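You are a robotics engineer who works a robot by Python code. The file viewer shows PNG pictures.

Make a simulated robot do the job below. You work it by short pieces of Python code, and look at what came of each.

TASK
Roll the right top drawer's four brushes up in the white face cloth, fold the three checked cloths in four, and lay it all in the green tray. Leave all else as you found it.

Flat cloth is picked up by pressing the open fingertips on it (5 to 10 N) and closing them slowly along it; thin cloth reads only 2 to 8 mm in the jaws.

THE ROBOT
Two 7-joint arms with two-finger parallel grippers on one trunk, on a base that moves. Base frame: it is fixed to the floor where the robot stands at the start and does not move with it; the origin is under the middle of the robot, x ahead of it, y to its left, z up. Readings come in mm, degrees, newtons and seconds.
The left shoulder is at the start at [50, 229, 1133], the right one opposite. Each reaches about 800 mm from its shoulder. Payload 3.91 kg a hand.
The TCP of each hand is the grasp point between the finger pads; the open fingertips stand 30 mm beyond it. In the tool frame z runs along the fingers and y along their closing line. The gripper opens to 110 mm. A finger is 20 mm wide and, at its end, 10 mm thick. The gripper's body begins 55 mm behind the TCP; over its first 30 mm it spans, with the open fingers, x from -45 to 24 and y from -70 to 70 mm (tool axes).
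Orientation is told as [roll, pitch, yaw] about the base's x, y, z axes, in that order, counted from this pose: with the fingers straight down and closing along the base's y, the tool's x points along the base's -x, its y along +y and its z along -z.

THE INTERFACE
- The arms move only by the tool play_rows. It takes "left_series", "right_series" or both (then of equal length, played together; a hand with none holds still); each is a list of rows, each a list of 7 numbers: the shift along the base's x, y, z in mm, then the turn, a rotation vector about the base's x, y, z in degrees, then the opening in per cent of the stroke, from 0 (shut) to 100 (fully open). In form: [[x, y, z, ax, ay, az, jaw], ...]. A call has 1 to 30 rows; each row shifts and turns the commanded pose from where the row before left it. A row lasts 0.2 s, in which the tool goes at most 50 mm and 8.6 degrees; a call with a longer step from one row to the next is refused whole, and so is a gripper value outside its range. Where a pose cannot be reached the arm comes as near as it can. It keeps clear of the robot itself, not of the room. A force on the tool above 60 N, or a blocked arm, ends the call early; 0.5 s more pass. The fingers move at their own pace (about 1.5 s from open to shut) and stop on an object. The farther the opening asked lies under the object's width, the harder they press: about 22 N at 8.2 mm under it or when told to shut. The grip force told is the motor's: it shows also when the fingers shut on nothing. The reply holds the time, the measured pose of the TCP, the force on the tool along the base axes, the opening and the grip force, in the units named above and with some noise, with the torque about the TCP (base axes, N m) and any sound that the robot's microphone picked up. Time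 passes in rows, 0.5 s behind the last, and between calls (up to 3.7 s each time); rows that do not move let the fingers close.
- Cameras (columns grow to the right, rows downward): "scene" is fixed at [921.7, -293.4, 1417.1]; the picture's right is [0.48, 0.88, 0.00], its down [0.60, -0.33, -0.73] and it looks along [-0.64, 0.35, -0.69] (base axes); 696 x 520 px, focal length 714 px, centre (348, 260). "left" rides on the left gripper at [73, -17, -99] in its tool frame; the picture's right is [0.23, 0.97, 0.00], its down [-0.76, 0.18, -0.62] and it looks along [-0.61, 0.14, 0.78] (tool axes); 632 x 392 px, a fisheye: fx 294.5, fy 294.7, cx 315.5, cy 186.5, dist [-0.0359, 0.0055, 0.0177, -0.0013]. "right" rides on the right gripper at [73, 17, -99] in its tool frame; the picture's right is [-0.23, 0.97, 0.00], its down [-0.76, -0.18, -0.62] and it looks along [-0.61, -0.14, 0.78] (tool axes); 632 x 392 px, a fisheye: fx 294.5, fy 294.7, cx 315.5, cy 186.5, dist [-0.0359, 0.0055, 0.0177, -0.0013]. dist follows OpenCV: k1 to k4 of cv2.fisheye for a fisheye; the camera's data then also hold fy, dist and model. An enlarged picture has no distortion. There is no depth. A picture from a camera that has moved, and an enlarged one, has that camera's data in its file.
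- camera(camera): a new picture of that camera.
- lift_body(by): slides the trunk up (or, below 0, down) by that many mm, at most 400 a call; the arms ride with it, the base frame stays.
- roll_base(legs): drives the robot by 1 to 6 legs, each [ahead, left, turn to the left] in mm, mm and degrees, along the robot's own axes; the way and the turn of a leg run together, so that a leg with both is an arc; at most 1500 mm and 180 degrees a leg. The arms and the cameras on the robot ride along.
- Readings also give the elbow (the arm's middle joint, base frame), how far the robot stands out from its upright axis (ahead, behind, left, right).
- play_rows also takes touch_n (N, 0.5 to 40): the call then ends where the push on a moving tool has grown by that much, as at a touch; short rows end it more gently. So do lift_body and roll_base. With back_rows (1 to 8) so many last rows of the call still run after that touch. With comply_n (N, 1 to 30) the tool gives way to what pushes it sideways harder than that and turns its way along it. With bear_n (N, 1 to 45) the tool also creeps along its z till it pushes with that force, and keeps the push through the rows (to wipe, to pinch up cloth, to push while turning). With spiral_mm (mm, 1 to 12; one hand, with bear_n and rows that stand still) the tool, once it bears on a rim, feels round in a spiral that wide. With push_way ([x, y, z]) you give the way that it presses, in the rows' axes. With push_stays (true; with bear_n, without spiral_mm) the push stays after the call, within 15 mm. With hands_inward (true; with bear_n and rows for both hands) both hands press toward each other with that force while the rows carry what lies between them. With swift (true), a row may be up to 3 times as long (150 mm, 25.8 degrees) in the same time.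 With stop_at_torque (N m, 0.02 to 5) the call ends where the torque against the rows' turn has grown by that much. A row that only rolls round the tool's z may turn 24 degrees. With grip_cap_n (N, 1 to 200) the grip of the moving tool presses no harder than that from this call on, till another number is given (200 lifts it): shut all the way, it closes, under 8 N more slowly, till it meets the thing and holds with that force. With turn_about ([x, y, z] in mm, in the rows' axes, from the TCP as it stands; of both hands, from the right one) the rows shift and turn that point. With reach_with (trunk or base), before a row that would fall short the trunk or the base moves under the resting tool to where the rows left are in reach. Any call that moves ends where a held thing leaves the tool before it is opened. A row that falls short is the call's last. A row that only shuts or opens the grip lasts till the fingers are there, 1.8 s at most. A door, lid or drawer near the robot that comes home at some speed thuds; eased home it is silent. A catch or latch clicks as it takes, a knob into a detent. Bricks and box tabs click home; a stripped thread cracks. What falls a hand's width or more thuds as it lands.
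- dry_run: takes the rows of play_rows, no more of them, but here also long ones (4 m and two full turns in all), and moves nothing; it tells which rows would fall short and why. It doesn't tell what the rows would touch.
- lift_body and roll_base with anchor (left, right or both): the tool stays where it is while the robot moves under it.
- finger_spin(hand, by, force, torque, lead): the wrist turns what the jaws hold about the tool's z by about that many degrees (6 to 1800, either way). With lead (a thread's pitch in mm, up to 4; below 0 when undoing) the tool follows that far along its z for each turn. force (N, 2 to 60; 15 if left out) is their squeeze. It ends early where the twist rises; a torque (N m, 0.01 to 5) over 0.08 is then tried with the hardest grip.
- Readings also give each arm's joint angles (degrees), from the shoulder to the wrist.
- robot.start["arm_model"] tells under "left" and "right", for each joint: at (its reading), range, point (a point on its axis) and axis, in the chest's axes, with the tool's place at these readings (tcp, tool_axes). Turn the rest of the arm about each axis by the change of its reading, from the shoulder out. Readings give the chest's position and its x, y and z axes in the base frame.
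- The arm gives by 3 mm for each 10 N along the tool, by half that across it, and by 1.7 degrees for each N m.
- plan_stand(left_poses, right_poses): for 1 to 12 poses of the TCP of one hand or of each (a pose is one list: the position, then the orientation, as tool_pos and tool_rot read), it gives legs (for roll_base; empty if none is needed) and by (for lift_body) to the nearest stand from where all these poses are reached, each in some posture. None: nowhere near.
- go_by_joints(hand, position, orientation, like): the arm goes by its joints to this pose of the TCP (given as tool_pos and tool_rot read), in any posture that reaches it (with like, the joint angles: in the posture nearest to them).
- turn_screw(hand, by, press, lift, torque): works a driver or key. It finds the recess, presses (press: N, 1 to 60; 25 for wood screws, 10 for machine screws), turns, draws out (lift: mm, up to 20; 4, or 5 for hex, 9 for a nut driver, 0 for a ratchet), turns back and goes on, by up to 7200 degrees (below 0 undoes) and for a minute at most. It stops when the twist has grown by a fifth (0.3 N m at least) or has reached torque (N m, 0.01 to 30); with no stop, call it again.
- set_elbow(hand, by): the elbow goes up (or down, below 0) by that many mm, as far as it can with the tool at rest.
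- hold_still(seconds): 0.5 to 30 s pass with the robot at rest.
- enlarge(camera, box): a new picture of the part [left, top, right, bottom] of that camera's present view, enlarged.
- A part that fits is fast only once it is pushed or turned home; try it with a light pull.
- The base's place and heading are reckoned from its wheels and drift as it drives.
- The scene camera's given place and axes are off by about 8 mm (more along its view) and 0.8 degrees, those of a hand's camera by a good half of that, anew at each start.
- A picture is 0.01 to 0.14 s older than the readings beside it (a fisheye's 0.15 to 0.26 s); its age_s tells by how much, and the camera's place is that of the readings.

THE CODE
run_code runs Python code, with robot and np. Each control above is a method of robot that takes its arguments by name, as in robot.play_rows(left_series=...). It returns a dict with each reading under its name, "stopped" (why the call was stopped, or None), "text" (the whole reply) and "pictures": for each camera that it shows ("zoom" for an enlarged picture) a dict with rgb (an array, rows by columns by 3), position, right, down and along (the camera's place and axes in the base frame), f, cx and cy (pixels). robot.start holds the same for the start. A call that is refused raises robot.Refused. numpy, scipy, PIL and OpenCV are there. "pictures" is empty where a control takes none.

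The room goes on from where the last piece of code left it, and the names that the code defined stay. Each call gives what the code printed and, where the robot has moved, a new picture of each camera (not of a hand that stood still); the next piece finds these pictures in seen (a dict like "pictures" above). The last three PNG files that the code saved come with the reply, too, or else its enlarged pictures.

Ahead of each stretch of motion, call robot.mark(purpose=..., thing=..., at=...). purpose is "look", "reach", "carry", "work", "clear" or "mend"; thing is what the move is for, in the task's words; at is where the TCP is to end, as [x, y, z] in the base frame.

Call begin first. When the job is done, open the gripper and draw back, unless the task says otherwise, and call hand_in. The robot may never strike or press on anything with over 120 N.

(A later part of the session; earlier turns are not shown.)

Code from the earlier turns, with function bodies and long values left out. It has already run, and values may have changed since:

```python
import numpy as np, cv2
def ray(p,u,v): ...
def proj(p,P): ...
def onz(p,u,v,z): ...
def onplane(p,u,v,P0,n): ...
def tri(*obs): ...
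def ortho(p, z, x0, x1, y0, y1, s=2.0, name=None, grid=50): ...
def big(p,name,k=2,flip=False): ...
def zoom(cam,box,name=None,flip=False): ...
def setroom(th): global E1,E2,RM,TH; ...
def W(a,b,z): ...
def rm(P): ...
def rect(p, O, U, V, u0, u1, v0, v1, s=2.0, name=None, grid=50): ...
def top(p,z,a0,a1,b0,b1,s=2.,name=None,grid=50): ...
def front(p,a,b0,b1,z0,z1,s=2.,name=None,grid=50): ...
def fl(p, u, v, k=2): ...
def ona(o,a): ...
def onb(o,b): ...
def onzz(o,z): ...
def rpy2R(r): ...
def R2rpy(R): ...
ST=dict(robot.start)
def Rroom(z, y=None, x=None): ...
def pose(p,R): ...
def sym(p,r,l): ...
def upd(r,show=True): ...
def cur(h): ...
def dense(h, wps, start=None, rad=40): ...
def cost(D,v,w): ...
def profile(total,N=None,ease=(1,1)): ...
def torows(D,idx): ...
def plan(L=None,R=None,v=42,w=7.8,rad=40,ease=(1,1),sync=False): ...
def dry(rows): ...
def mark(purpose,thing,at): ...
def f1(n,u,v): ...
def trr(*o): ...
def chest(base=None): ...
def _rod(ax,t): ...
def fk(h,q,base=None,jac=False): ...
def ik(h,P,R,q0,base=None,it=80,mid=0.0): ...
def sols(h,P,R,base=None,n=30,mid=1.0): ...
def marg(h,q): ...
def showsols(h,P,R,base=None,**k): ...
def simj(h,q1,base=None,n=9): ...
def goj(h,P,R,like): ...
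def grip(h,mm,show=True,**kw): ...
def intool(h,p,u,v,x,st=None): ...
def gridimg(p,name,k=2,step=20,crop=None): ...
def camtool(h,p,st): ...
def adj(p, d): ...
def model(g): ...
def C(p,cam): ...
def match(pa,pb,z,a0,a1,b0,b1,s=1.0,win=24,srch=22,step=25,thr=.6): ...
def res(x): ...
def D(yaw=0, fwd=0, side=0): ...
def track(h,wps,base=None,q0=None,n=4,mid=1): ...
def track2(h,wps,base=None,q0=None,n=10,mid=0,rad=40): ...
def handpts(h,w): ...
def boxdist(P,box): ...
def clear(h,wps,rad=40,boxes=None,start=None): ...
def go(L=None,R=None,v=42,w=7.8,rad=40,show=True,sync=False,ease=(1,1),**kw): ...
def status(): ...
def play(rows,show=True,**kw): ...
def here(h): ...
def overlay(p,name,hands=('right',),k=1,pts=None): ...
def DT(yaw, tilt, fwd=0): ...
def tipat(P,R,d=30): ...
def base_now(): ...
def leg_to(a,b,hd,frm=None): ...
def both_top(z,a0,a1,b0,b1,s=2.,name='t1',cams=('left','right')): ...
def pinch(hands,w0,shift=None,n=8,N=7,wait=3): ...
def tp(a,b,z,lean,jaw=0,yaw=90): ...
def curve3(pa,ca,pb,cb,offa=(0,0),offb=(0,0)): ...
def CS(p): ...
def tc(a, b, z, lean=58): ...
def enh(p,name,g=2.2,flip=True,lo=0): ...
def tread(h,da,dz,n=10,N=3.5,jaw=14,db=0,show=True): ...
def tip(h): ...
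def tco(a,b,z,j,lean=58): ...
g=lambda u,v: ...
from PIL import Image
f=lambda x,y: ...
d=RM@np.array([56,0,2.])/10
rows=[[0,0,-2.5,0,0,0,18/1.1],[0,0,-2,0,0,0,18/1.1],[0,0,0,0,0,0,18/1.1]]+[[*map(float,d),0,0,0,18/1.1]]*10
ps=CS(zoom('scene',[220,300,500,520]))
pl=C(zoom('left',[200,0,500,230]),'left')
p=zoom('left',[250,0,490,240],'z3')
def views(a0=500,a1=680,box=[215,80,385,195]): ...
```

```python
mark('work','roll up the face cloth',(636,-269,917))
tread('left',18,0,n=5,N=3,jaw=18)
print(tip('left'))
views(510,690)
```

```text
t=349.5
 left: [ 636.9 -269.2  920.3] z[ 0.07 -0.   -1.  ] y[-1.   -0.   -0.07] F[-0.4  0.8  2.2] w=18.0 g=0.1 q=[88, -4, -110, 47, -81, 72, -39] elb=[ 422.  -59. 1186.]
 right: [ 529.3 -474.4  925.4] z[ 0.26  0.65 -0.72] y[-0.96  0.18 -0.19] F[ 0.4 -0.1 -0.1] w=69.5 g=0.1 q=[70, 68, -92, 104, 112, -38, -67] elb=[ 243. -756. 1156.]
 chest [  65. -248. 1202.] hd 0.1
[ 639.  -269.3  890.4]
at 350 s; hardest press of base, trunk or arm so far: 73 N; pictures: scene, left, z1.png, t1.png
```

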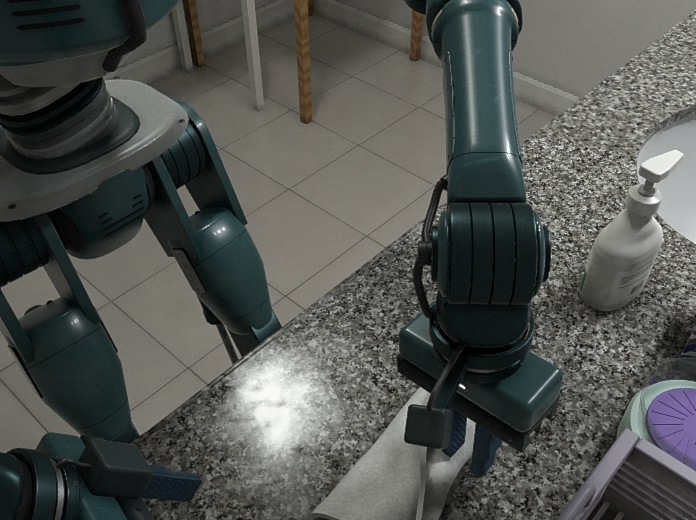

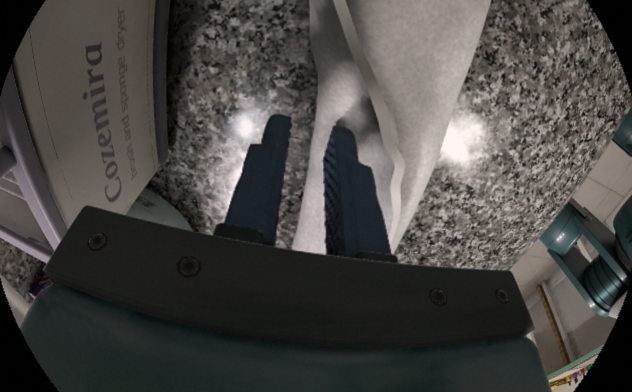

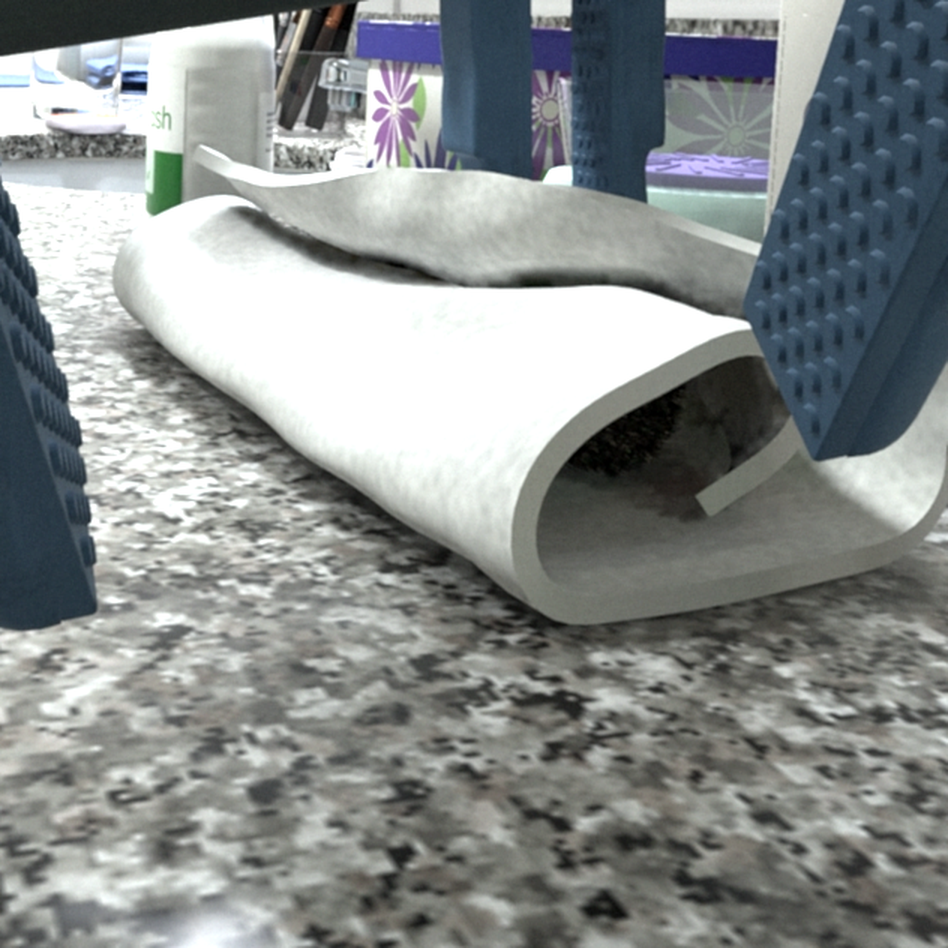

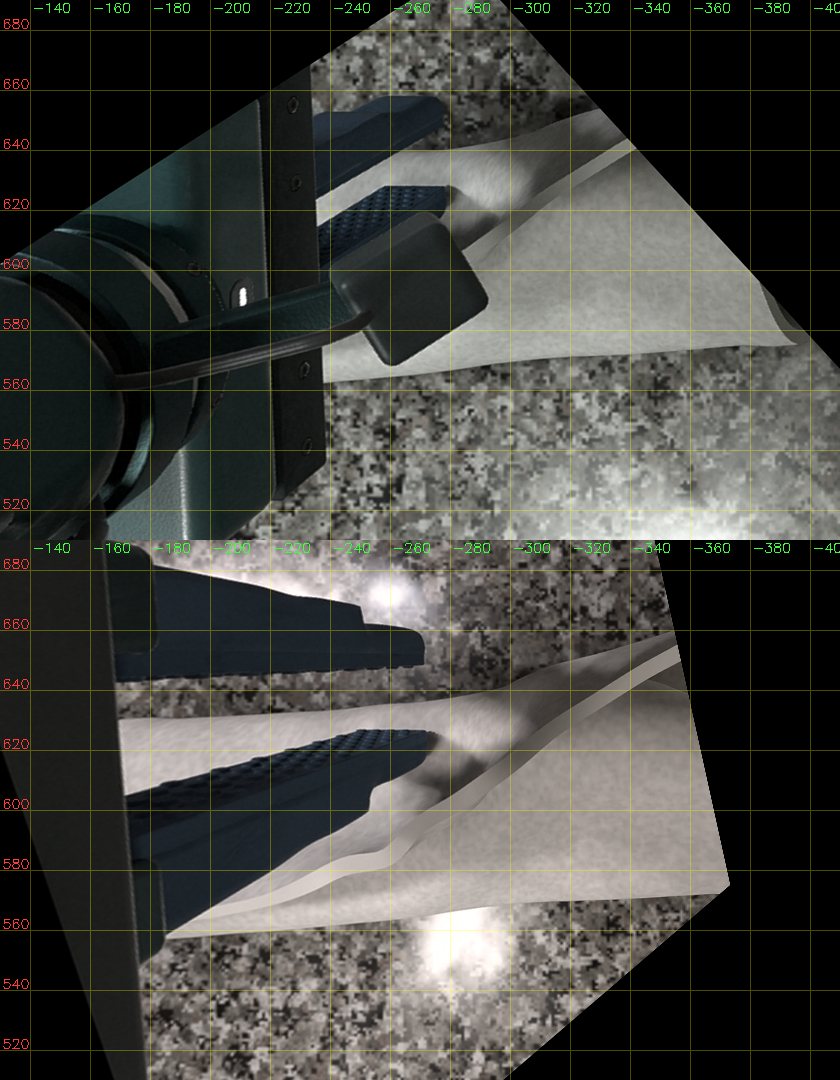

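```python
mark('work','roll up the face cloth',(603,-262,945))
go(L=[tp(640,-269,917,4,18),tp(604,-262,919,4,18)],rad=8)
views(520,700)
```

```text
t=351.2
 left: [ 601.6 -261.7  947.4] z[ 0.07 -0.01 -1.  ] y[-1.   -0.   -0.07] F[-0.4  0.4  0. ] w=18.0 g=0.0 q=[94, 3, -110, 65, -82, 72, -29] elb=[ 425.  -21. 1216.]
 right: [ 529.5 -474.4  925.2] z[ 0.26  0.65 -0.72] y[-0.97  0.18 -0.19] F[ 0.3 -0.2 -0.3] w=69.5 g=0.0 q=[70, 68, -92, 104, 112, -38, -67] elb=[ 243. -756. 1156.]
 chest [  65. -248. 1202.] hd 0.1
at 351 s; hardest press of base, trunk or arm so far: 73 N; pictures: scene, left, z1.png, t1.png
```

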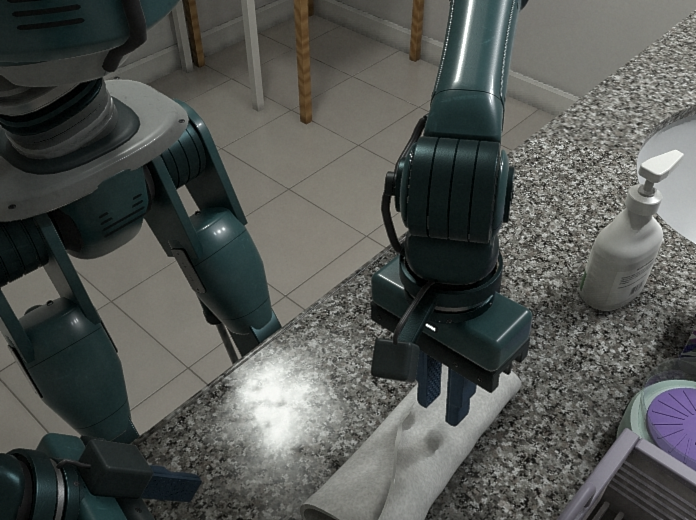

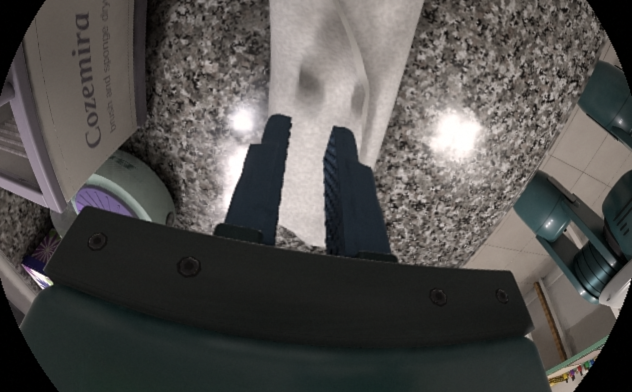

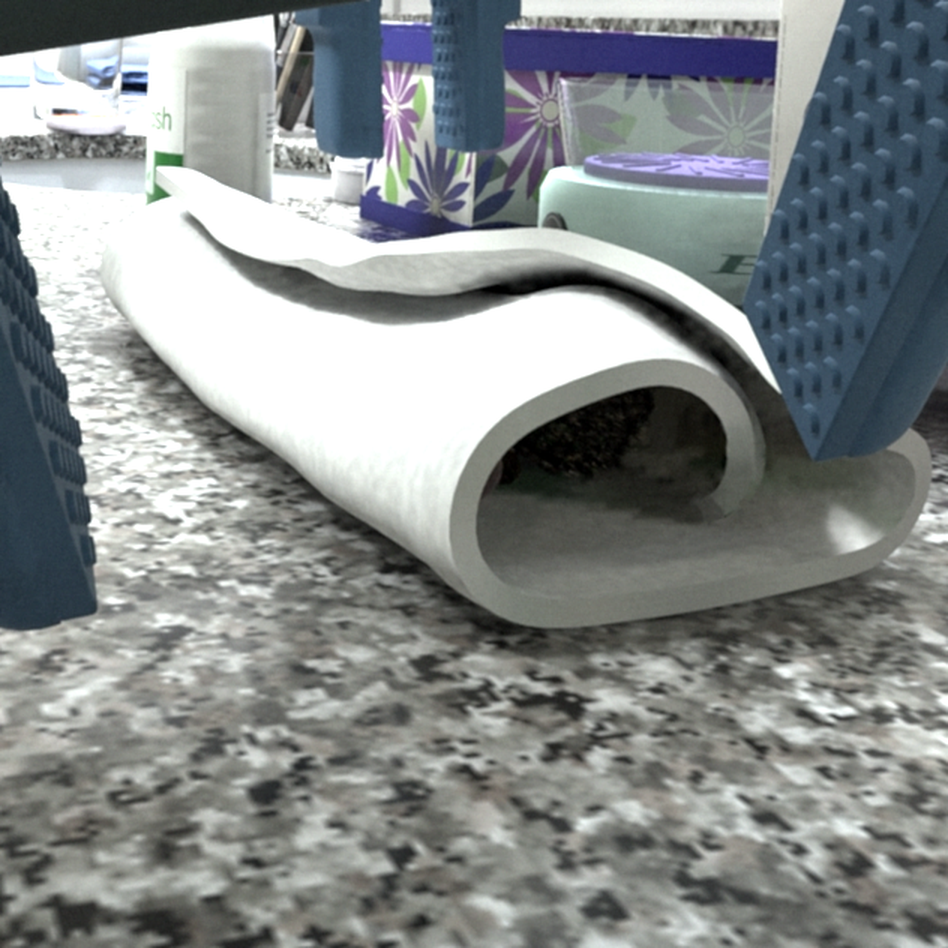

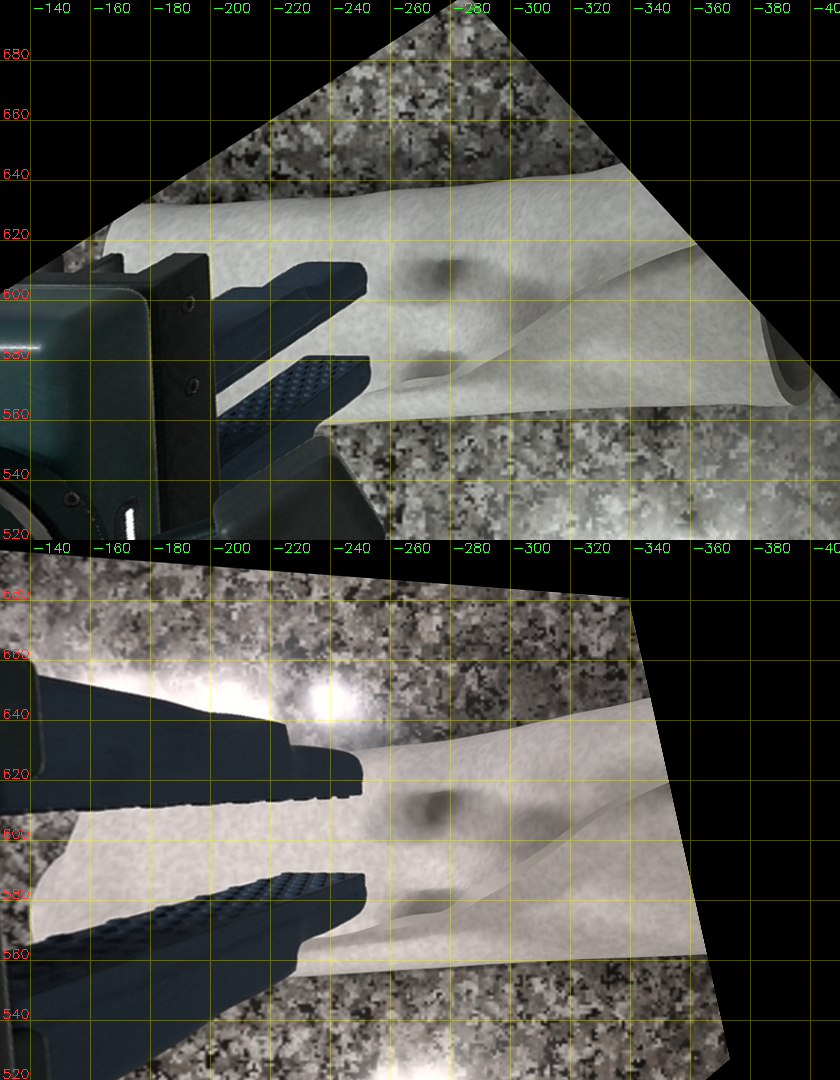

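```python
mark('work','roll up the face cloth',(650,-262,918))
go(L=[tp(596,-262,891,4,18)],show=False)
d=RM@np.array([55,0,2.])/10
rows=[[0,0,-2,0,0,0,18/1.1],[0,0,-2,0,0,0,18/1.1],[0,0,0,0,0,0,18/1.1]]+[[*map(float,d),0,0,0,18/1.1]]*10
print(dry({'left_series':rows})['text'][:200])
r=play({'left_series':rows},bear_n=3,push_way=[0,0,-1])
print(tip('left'))
views(530,710,[200,80,370,195])
```

```text
13 rows: every row is in reach
every row is in reach
t=355.4
 left: [ 647.6 -263.   919.1] z[ 0.07  0.01 -1.  ] y[-1.    0.   -0.07] F[-1.8  0.8  4.2] w=18.4 g=0.4 q=[87, -6, -109, 42, -81, 73, -42] elb=[ 420.  -67. 1180.]
 right: [ 529.2 -474.3  925.4] z[ 0.26  0.65 -0.72] y[-0.96  0.18 -0.19] F[ 0.4 -0.1 -0.1] w=69.5 g=0.0 q=[70, 68, -92, 104, 112, -38, -67] elb=[ 243. -756. 1156.]
 chest [  64. -248. 1202.] hd 0.1
[ 649.7 -262.8  889.2]
at 356 s; hardest press of base, trunk or arm so far: 73 N; pictures: scene, left, z1.png, t1.png
```

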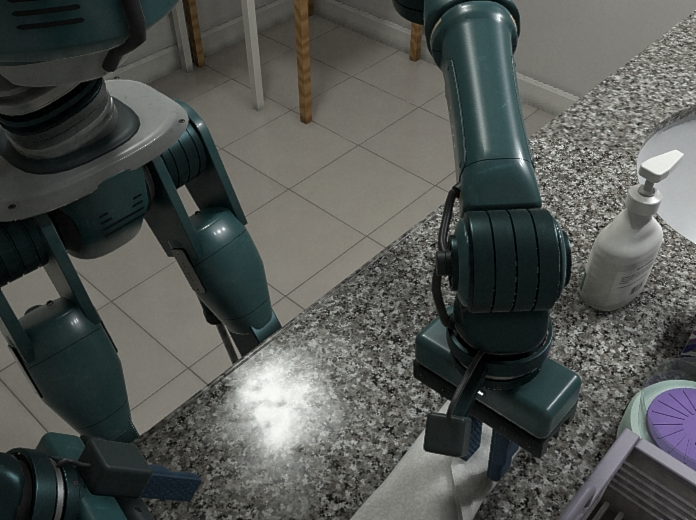

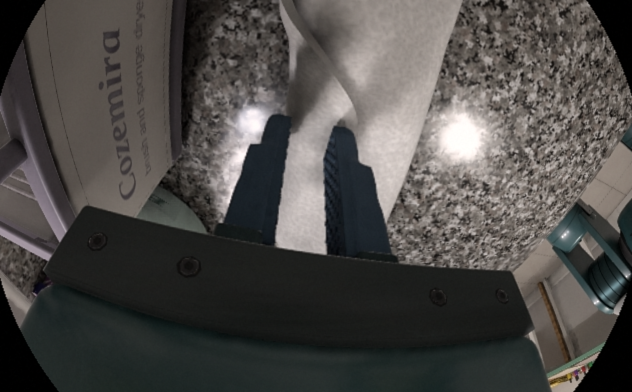

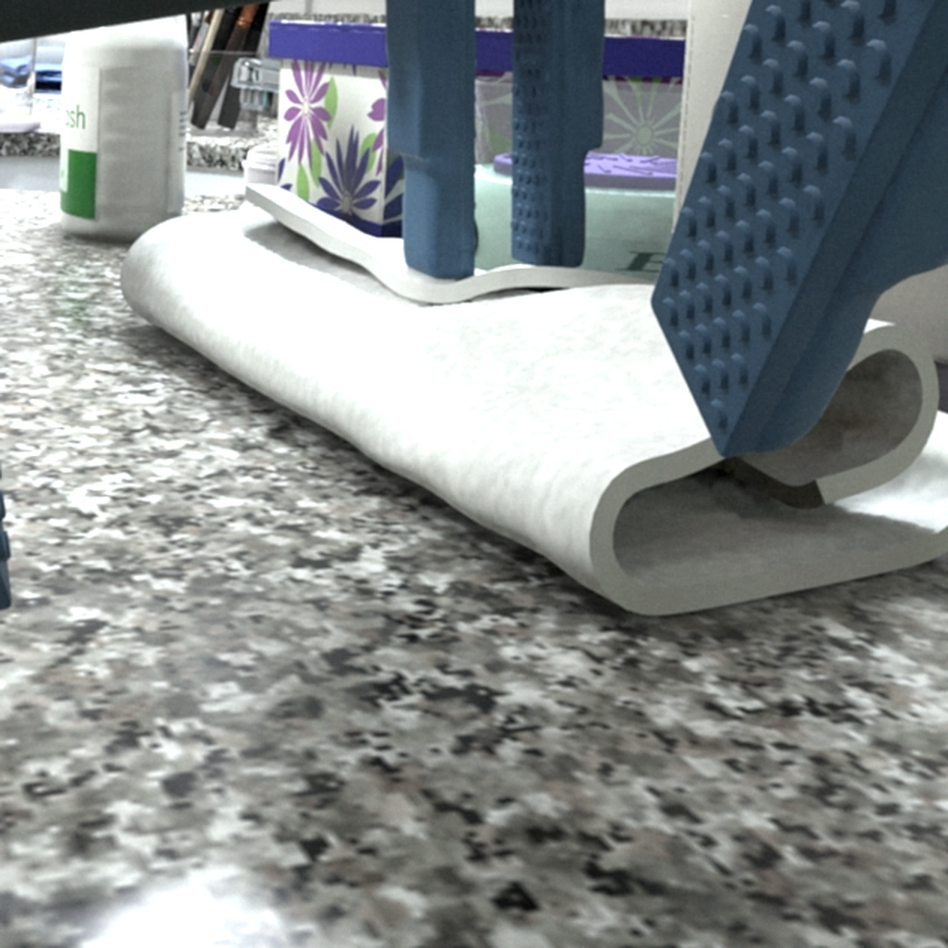

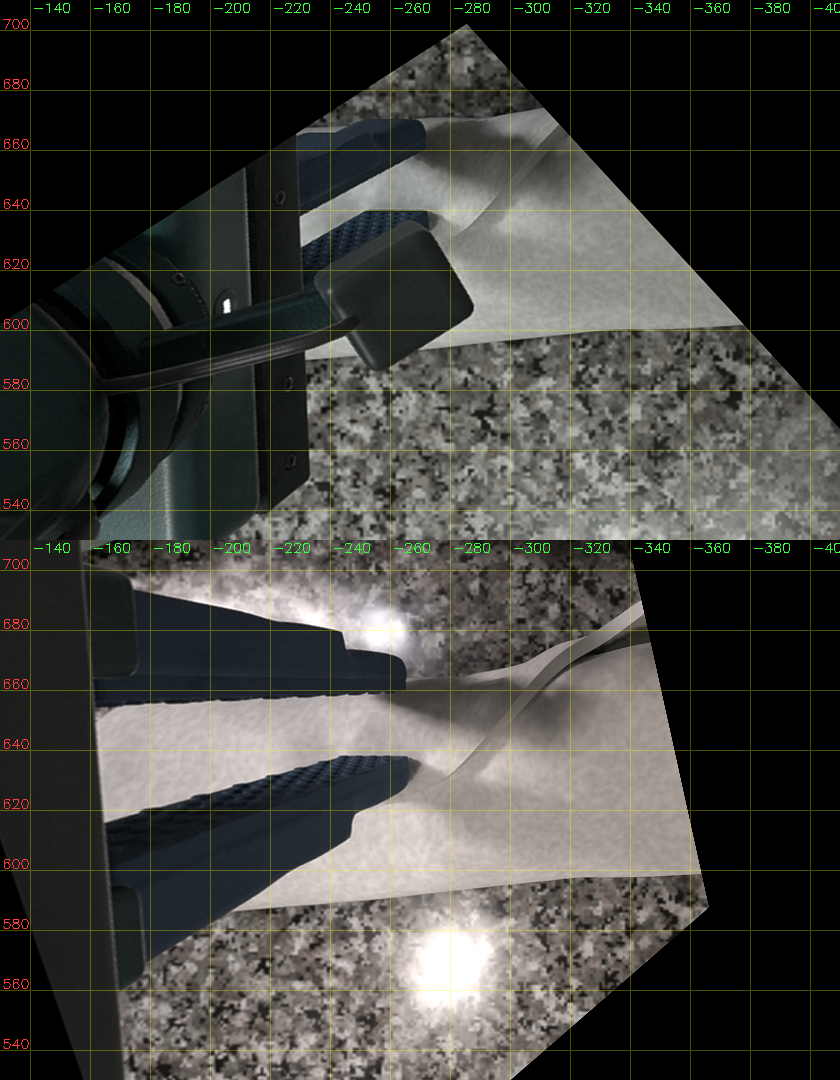

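```python
mark('work','roll up the face cloth',(663,-262,919))
rows=plan(L=[tp(670,-263,890.5,13,18)],v=5,w=2)
print(len(rows['left_series'])); dry(rows)
r=play(rows,bear_n=3,push_way=[0,0,-1])
print(tip('left'))
views(540,720,[200,80,370,195])
```

```text
7
7 rows: every row is in reach
t=357.4
 left: [ 663.3 -262.4  923.5] z[ 0.22 -0.   -0.97] y[-0.97  0.   -0.22] F[-1.3  1.2  4.5] w=17.9 g=0.0 q=[89, -3, -112, 50, -87, 65, -36] elb=[ 424.  -51. 1191.]
 right: [ 529.1 -474.3  925.5] z[ 0.26  0.65 -0.72] y[-0.96  0.18 -0.19] F[ 0.3 -0.2 -0.1] w=69.5 g=0.0 q=[70, 68, -92, 104, 112, -38, -67] elb=[ 243. -756. 1156.]
 chest [  64. -248. 1202.] hd 0.1
[ 670.  -262.6  894.3]
at 358 s; hardest press of base, trunk or arm so far: 73 N; pictures: scene, left, z1.png, t1.png
```

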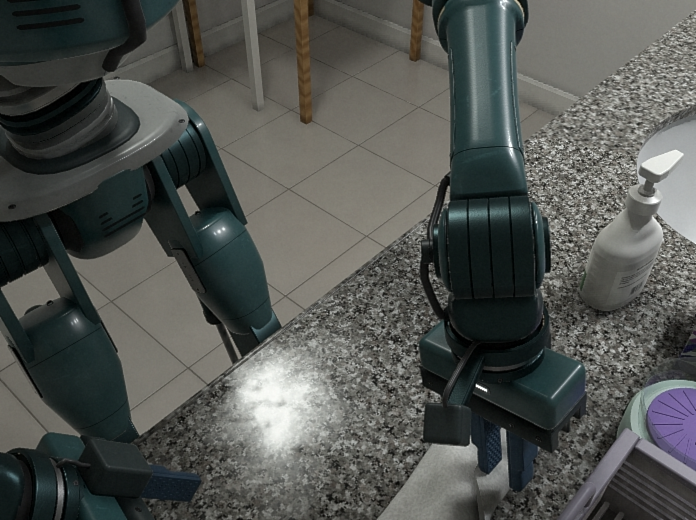

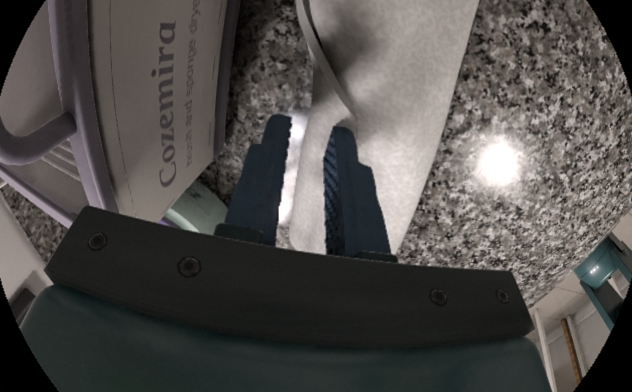

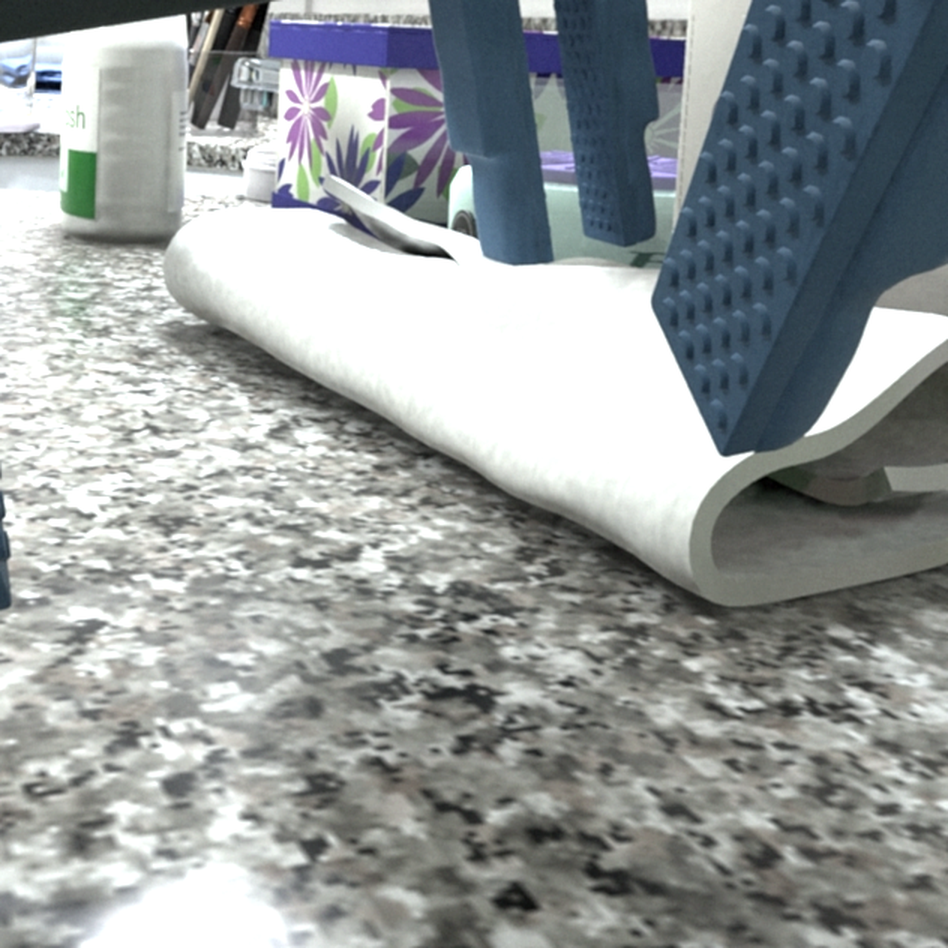

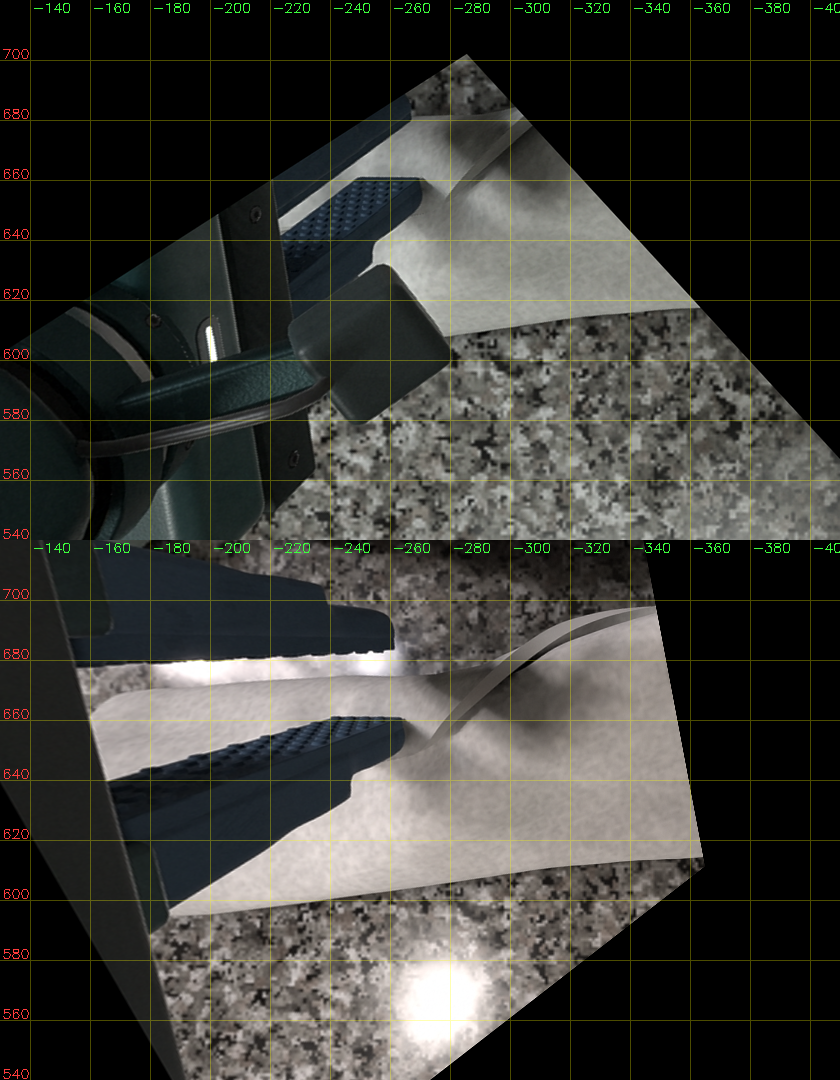

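```python
mark('reach','the roll',(634,-268,945))
go(L=[tp(669,-263,916,12,18),tp(650,-266,920,4,60,93),tp(635,-268,912,0,98,96)],rad=10)
views(540,720,[200,80,370,195])
```

```text
t=359.4
 left: [ 635.9 -269.1  939.1] z[ 0. -0. -1.] y[-0.99 -0.11  0.  ] F[-0.4  0.4  0.2] w=98.1 g=0.0 q=[89, -6, -107, 43, -78, 78, -37] elb=[ 421.  -67. 1189.]
 right: [ 529.5 -474.5  925.2] z[ 0.26  0.65 -0.72] y[-0.97  0.18 -0.19] F[ 0.4 -0.3 -0.3] w=69.5 g=0.0 q=[70, 68, -92, 104, 112, -38, -67] elb=[ 243. -756. 1156.]
 chest [  65. -248. 1202.] hd 0.1
at 360 s; hardest press of base, trunk or arm so far: 73 N; pictures: scene, left, z1.png, t1.png
```

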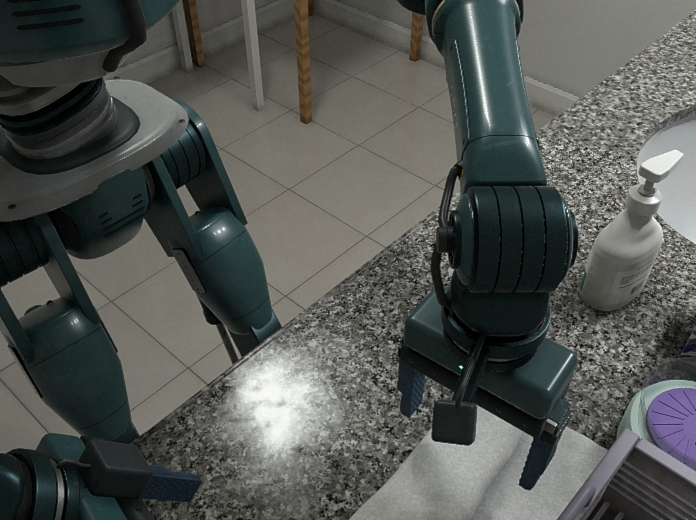

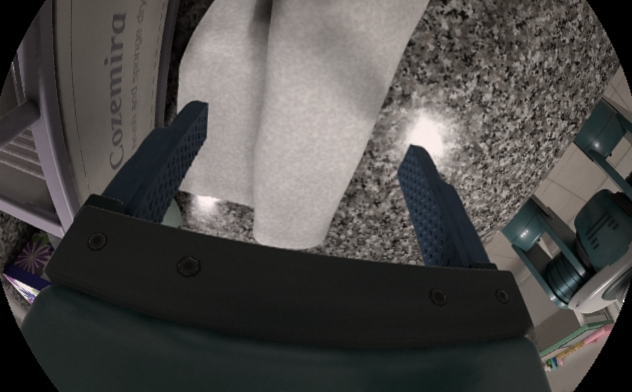

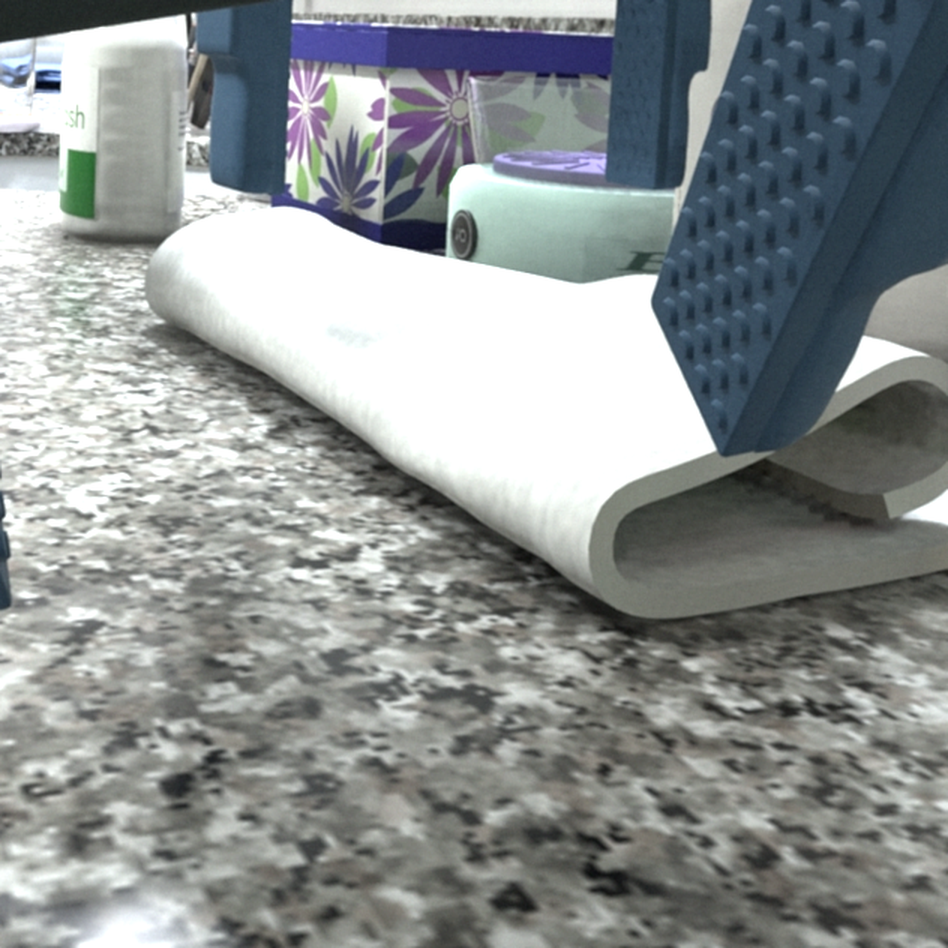

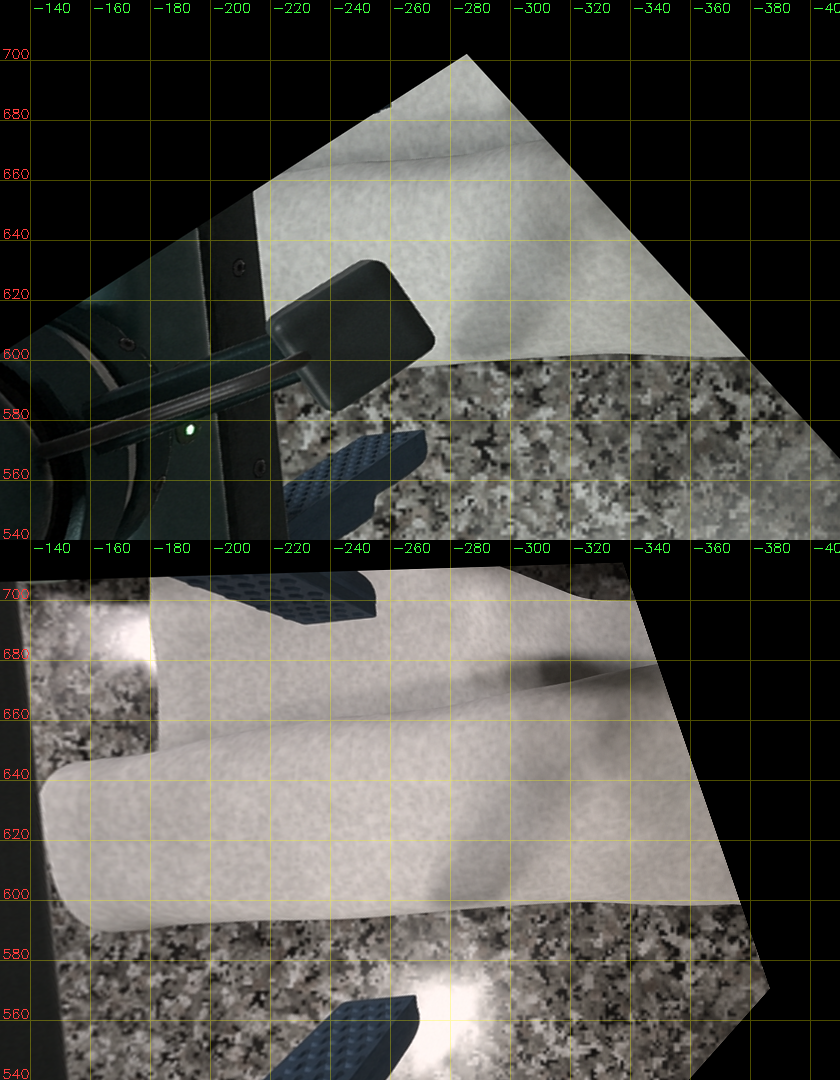

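```python
pl=C(zoom('left',[130,0,450,270]),'left')
pl2=C(robot.camera(camera='left')['pictures']['left'],'left')
Image.fromarray(np.vstack([top(pl2,862,560,760,-410,-110,2.6,None,20),top(pl2,875,560,760,-410,-110,2.6,None,20)])).save('t1.png')
p=zoom('right',[170,80,300,180],'z1'); enh(p,'z1',2.0,True)
```

```text
at 360 s; hardest press of base, trunk or arm so far: 73 N; pictures: t1.png, z1.png
```

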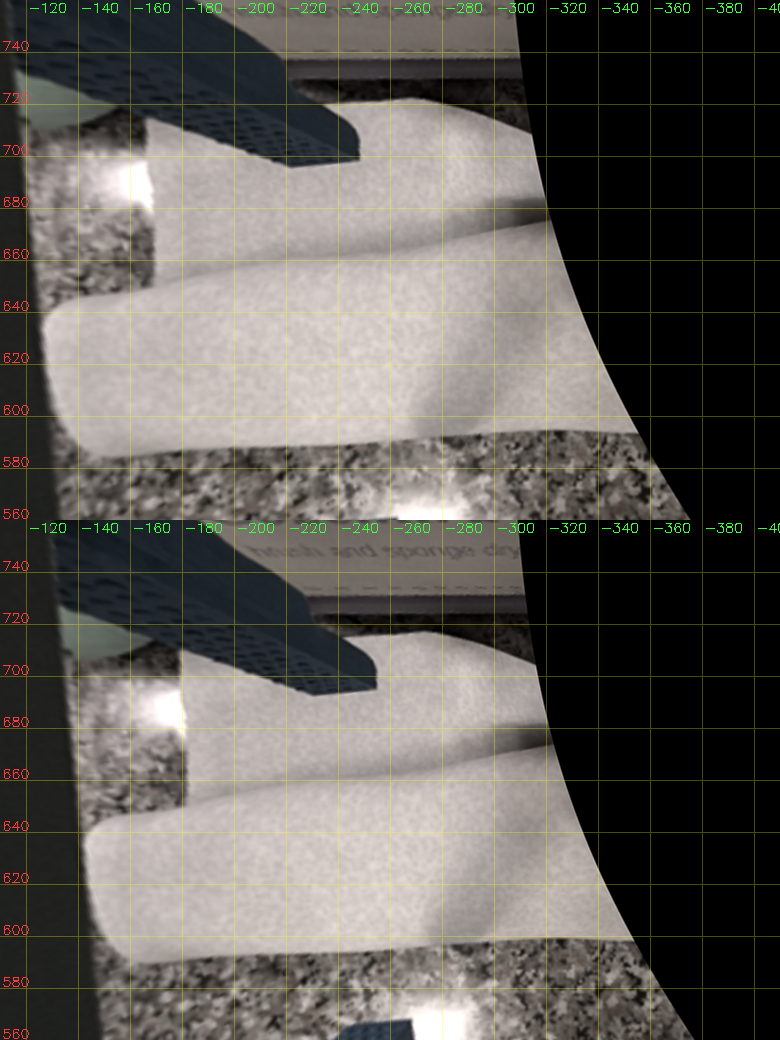

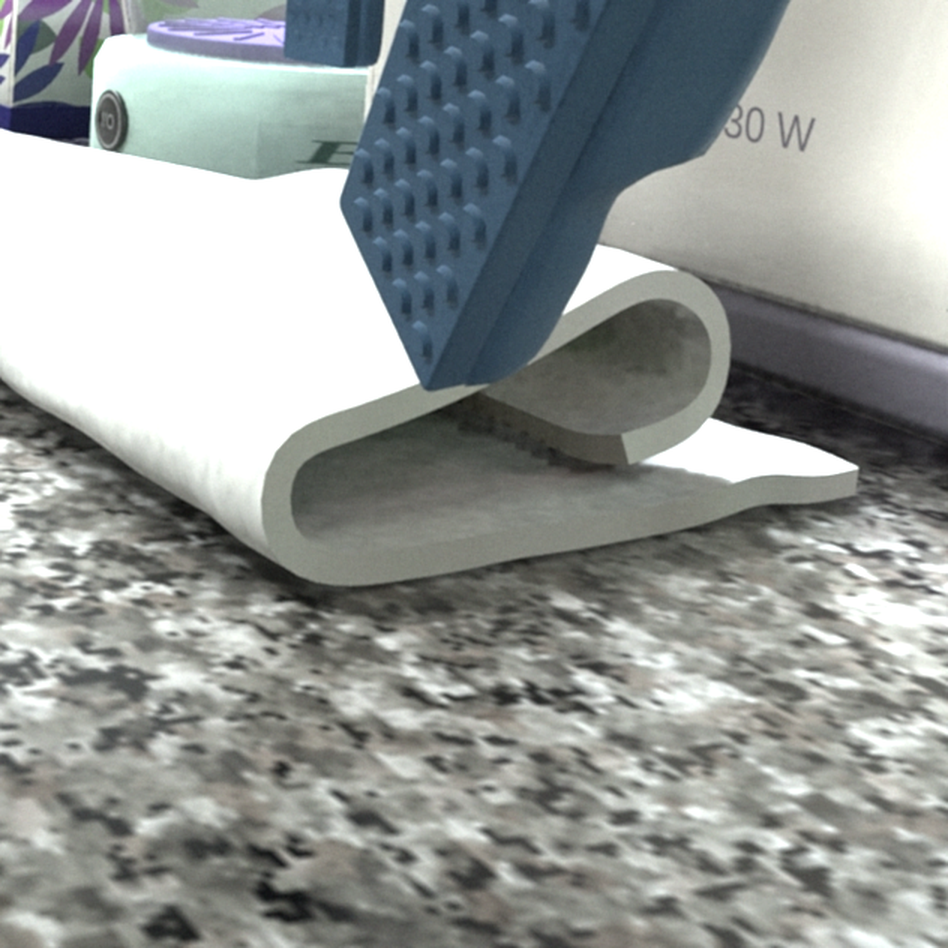

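```python
mark('reach','the roll',(618,-269,896))
go(L=[tp(630,-269,885,0,86,96),tp(630,-269,866,0,84,96)],v=25,show=False)
print(tip('left'),ST['left_force'] if 'left_force' in ST else '')
go(L=[tp(619,-270,866,0,50,96)],v=3)
grip('left',50)
views(540,720,[190,80,360,195])
```

```text
[ 630.1 -268.2  865.8] [-0.6, 0.0, 0.1]
t=362.5
 left: [ 619.5 -270.3  896. ] z[ 0. -0. -1.] y[-1.  -0.1 -0. ] F[-0.3  0.5  0.2] w=49.8 g=1.1 q=[85, -4, -109, 47, -80, 73, -34] elb=[ 420.  -61. 1170.]
 right: [ 529.5 -474.4  925.2] z[ 0.26  0.65 -0.72] y[-0.97  0.18 -0.19] F[ 0.3 -0.1 -0.3] w=69.5 g=0.1 q=[70, 68, -92, 104, 112, -38, -67] elb=[ 243. -756. 1156.]
 chest [  65. -248. 1202.] hd 0.1
t=362.8
 left: [ 619.5 -270.2  896.1] z[ 0. -0. -1.] y[-1.  -0.1 -0. ] F[-0.3  0.6  0.2] w=49.8 g=1.0 q=[85, -4, -109, 47, -80, 73, -34] elb=[ 420.  -61. 1170.]
 right: [ 529.5 -474.4  925.2] z[ 0.26  0.65 -0.72] y[-0.96  0.18 -0.19] F[ 0.3 -0.2 -0.5] w=69.5 g=0.1 q=[70, 68, -92, 104, 112, -38, -67] elb=[ 243. -756. 1156.]
 chest [  65. -248. 1202.] hd 0.1
at 364 s; hardest press of base, trunk or arm so far: 73 N; pictures: scene, left, z1.png, t1.png
```

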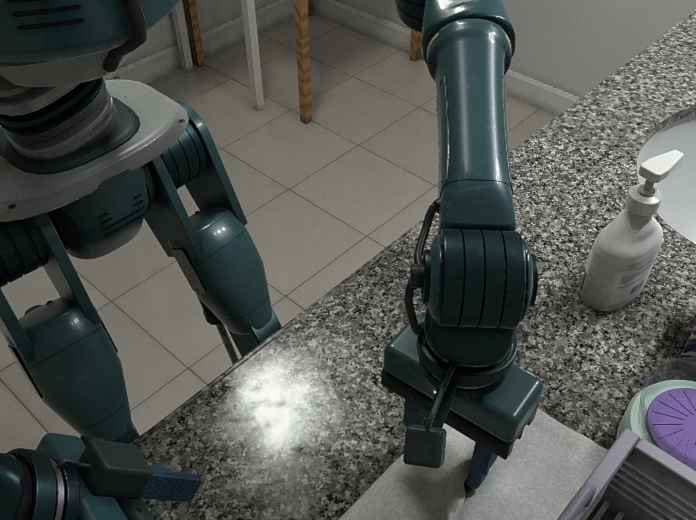

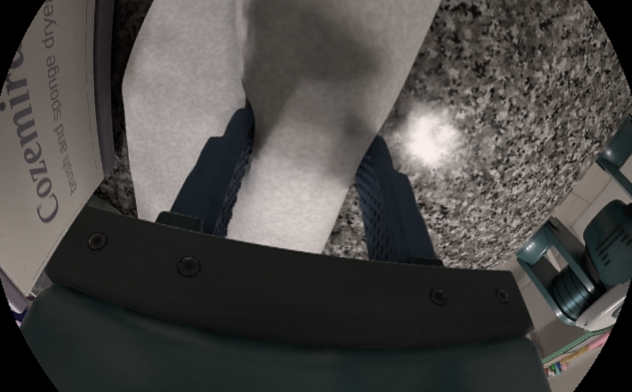

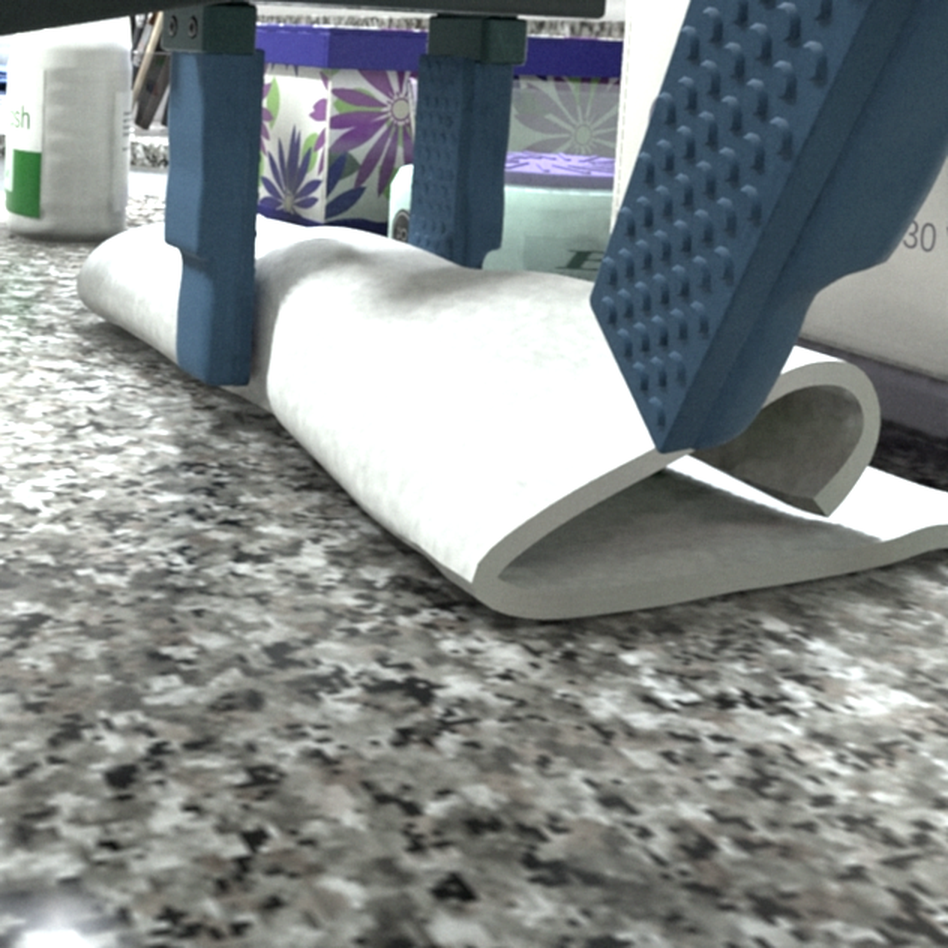

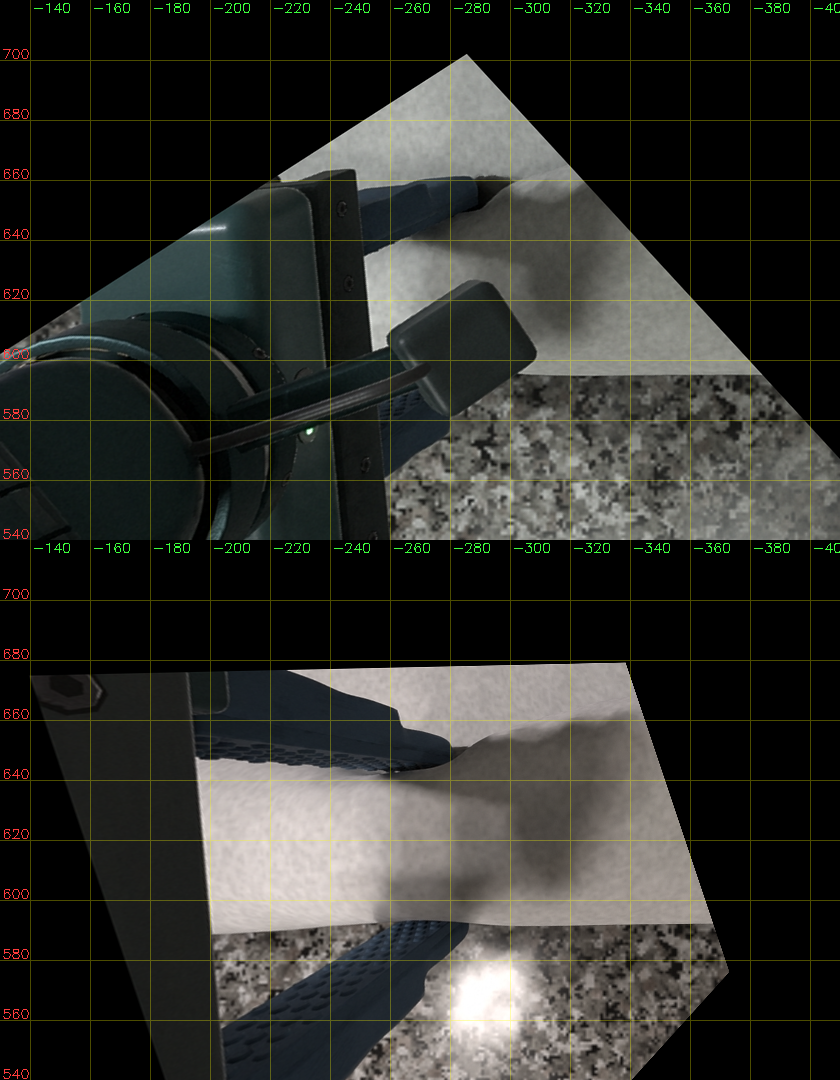

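```python
mark('carry','the roll',(505,-270,897))
go(L=[tp(612,-270,866,0,46,96),tp(505,-270,867,0,46,89)],v=16,rad=5)
views(440,640,[250,80,420,195])
```

```text
t=366.2
 left: [ 504.4 -270.5  897.1] z[ 0.01  0.   -1.  ] y[-1.    0.01 -0.01] F[-0.3  0.4  0.2] w=46.1 g=0.2 q=[91, 6, -112, 85, -87, 68, -13] elb=[ 425.   -3. 1199.]
 right: [ 529.5 -474.4  925.2] z[ 0.26  0.65 -0.72] y[-0.97  0.18 -0.19] F[ 0.3 -0.1 -0.3] w=69.5 g=0.3 q=[70, 68, -92, 104, 112, -38, -67] elb=[ 243. -756. 1156.]
 chest [  65. -248. 1202.] hd 0.1
at 367 s; hardest press of base, trunk or arm so far: 73 N; pictures: scene, left, z1.png, t1.png
```

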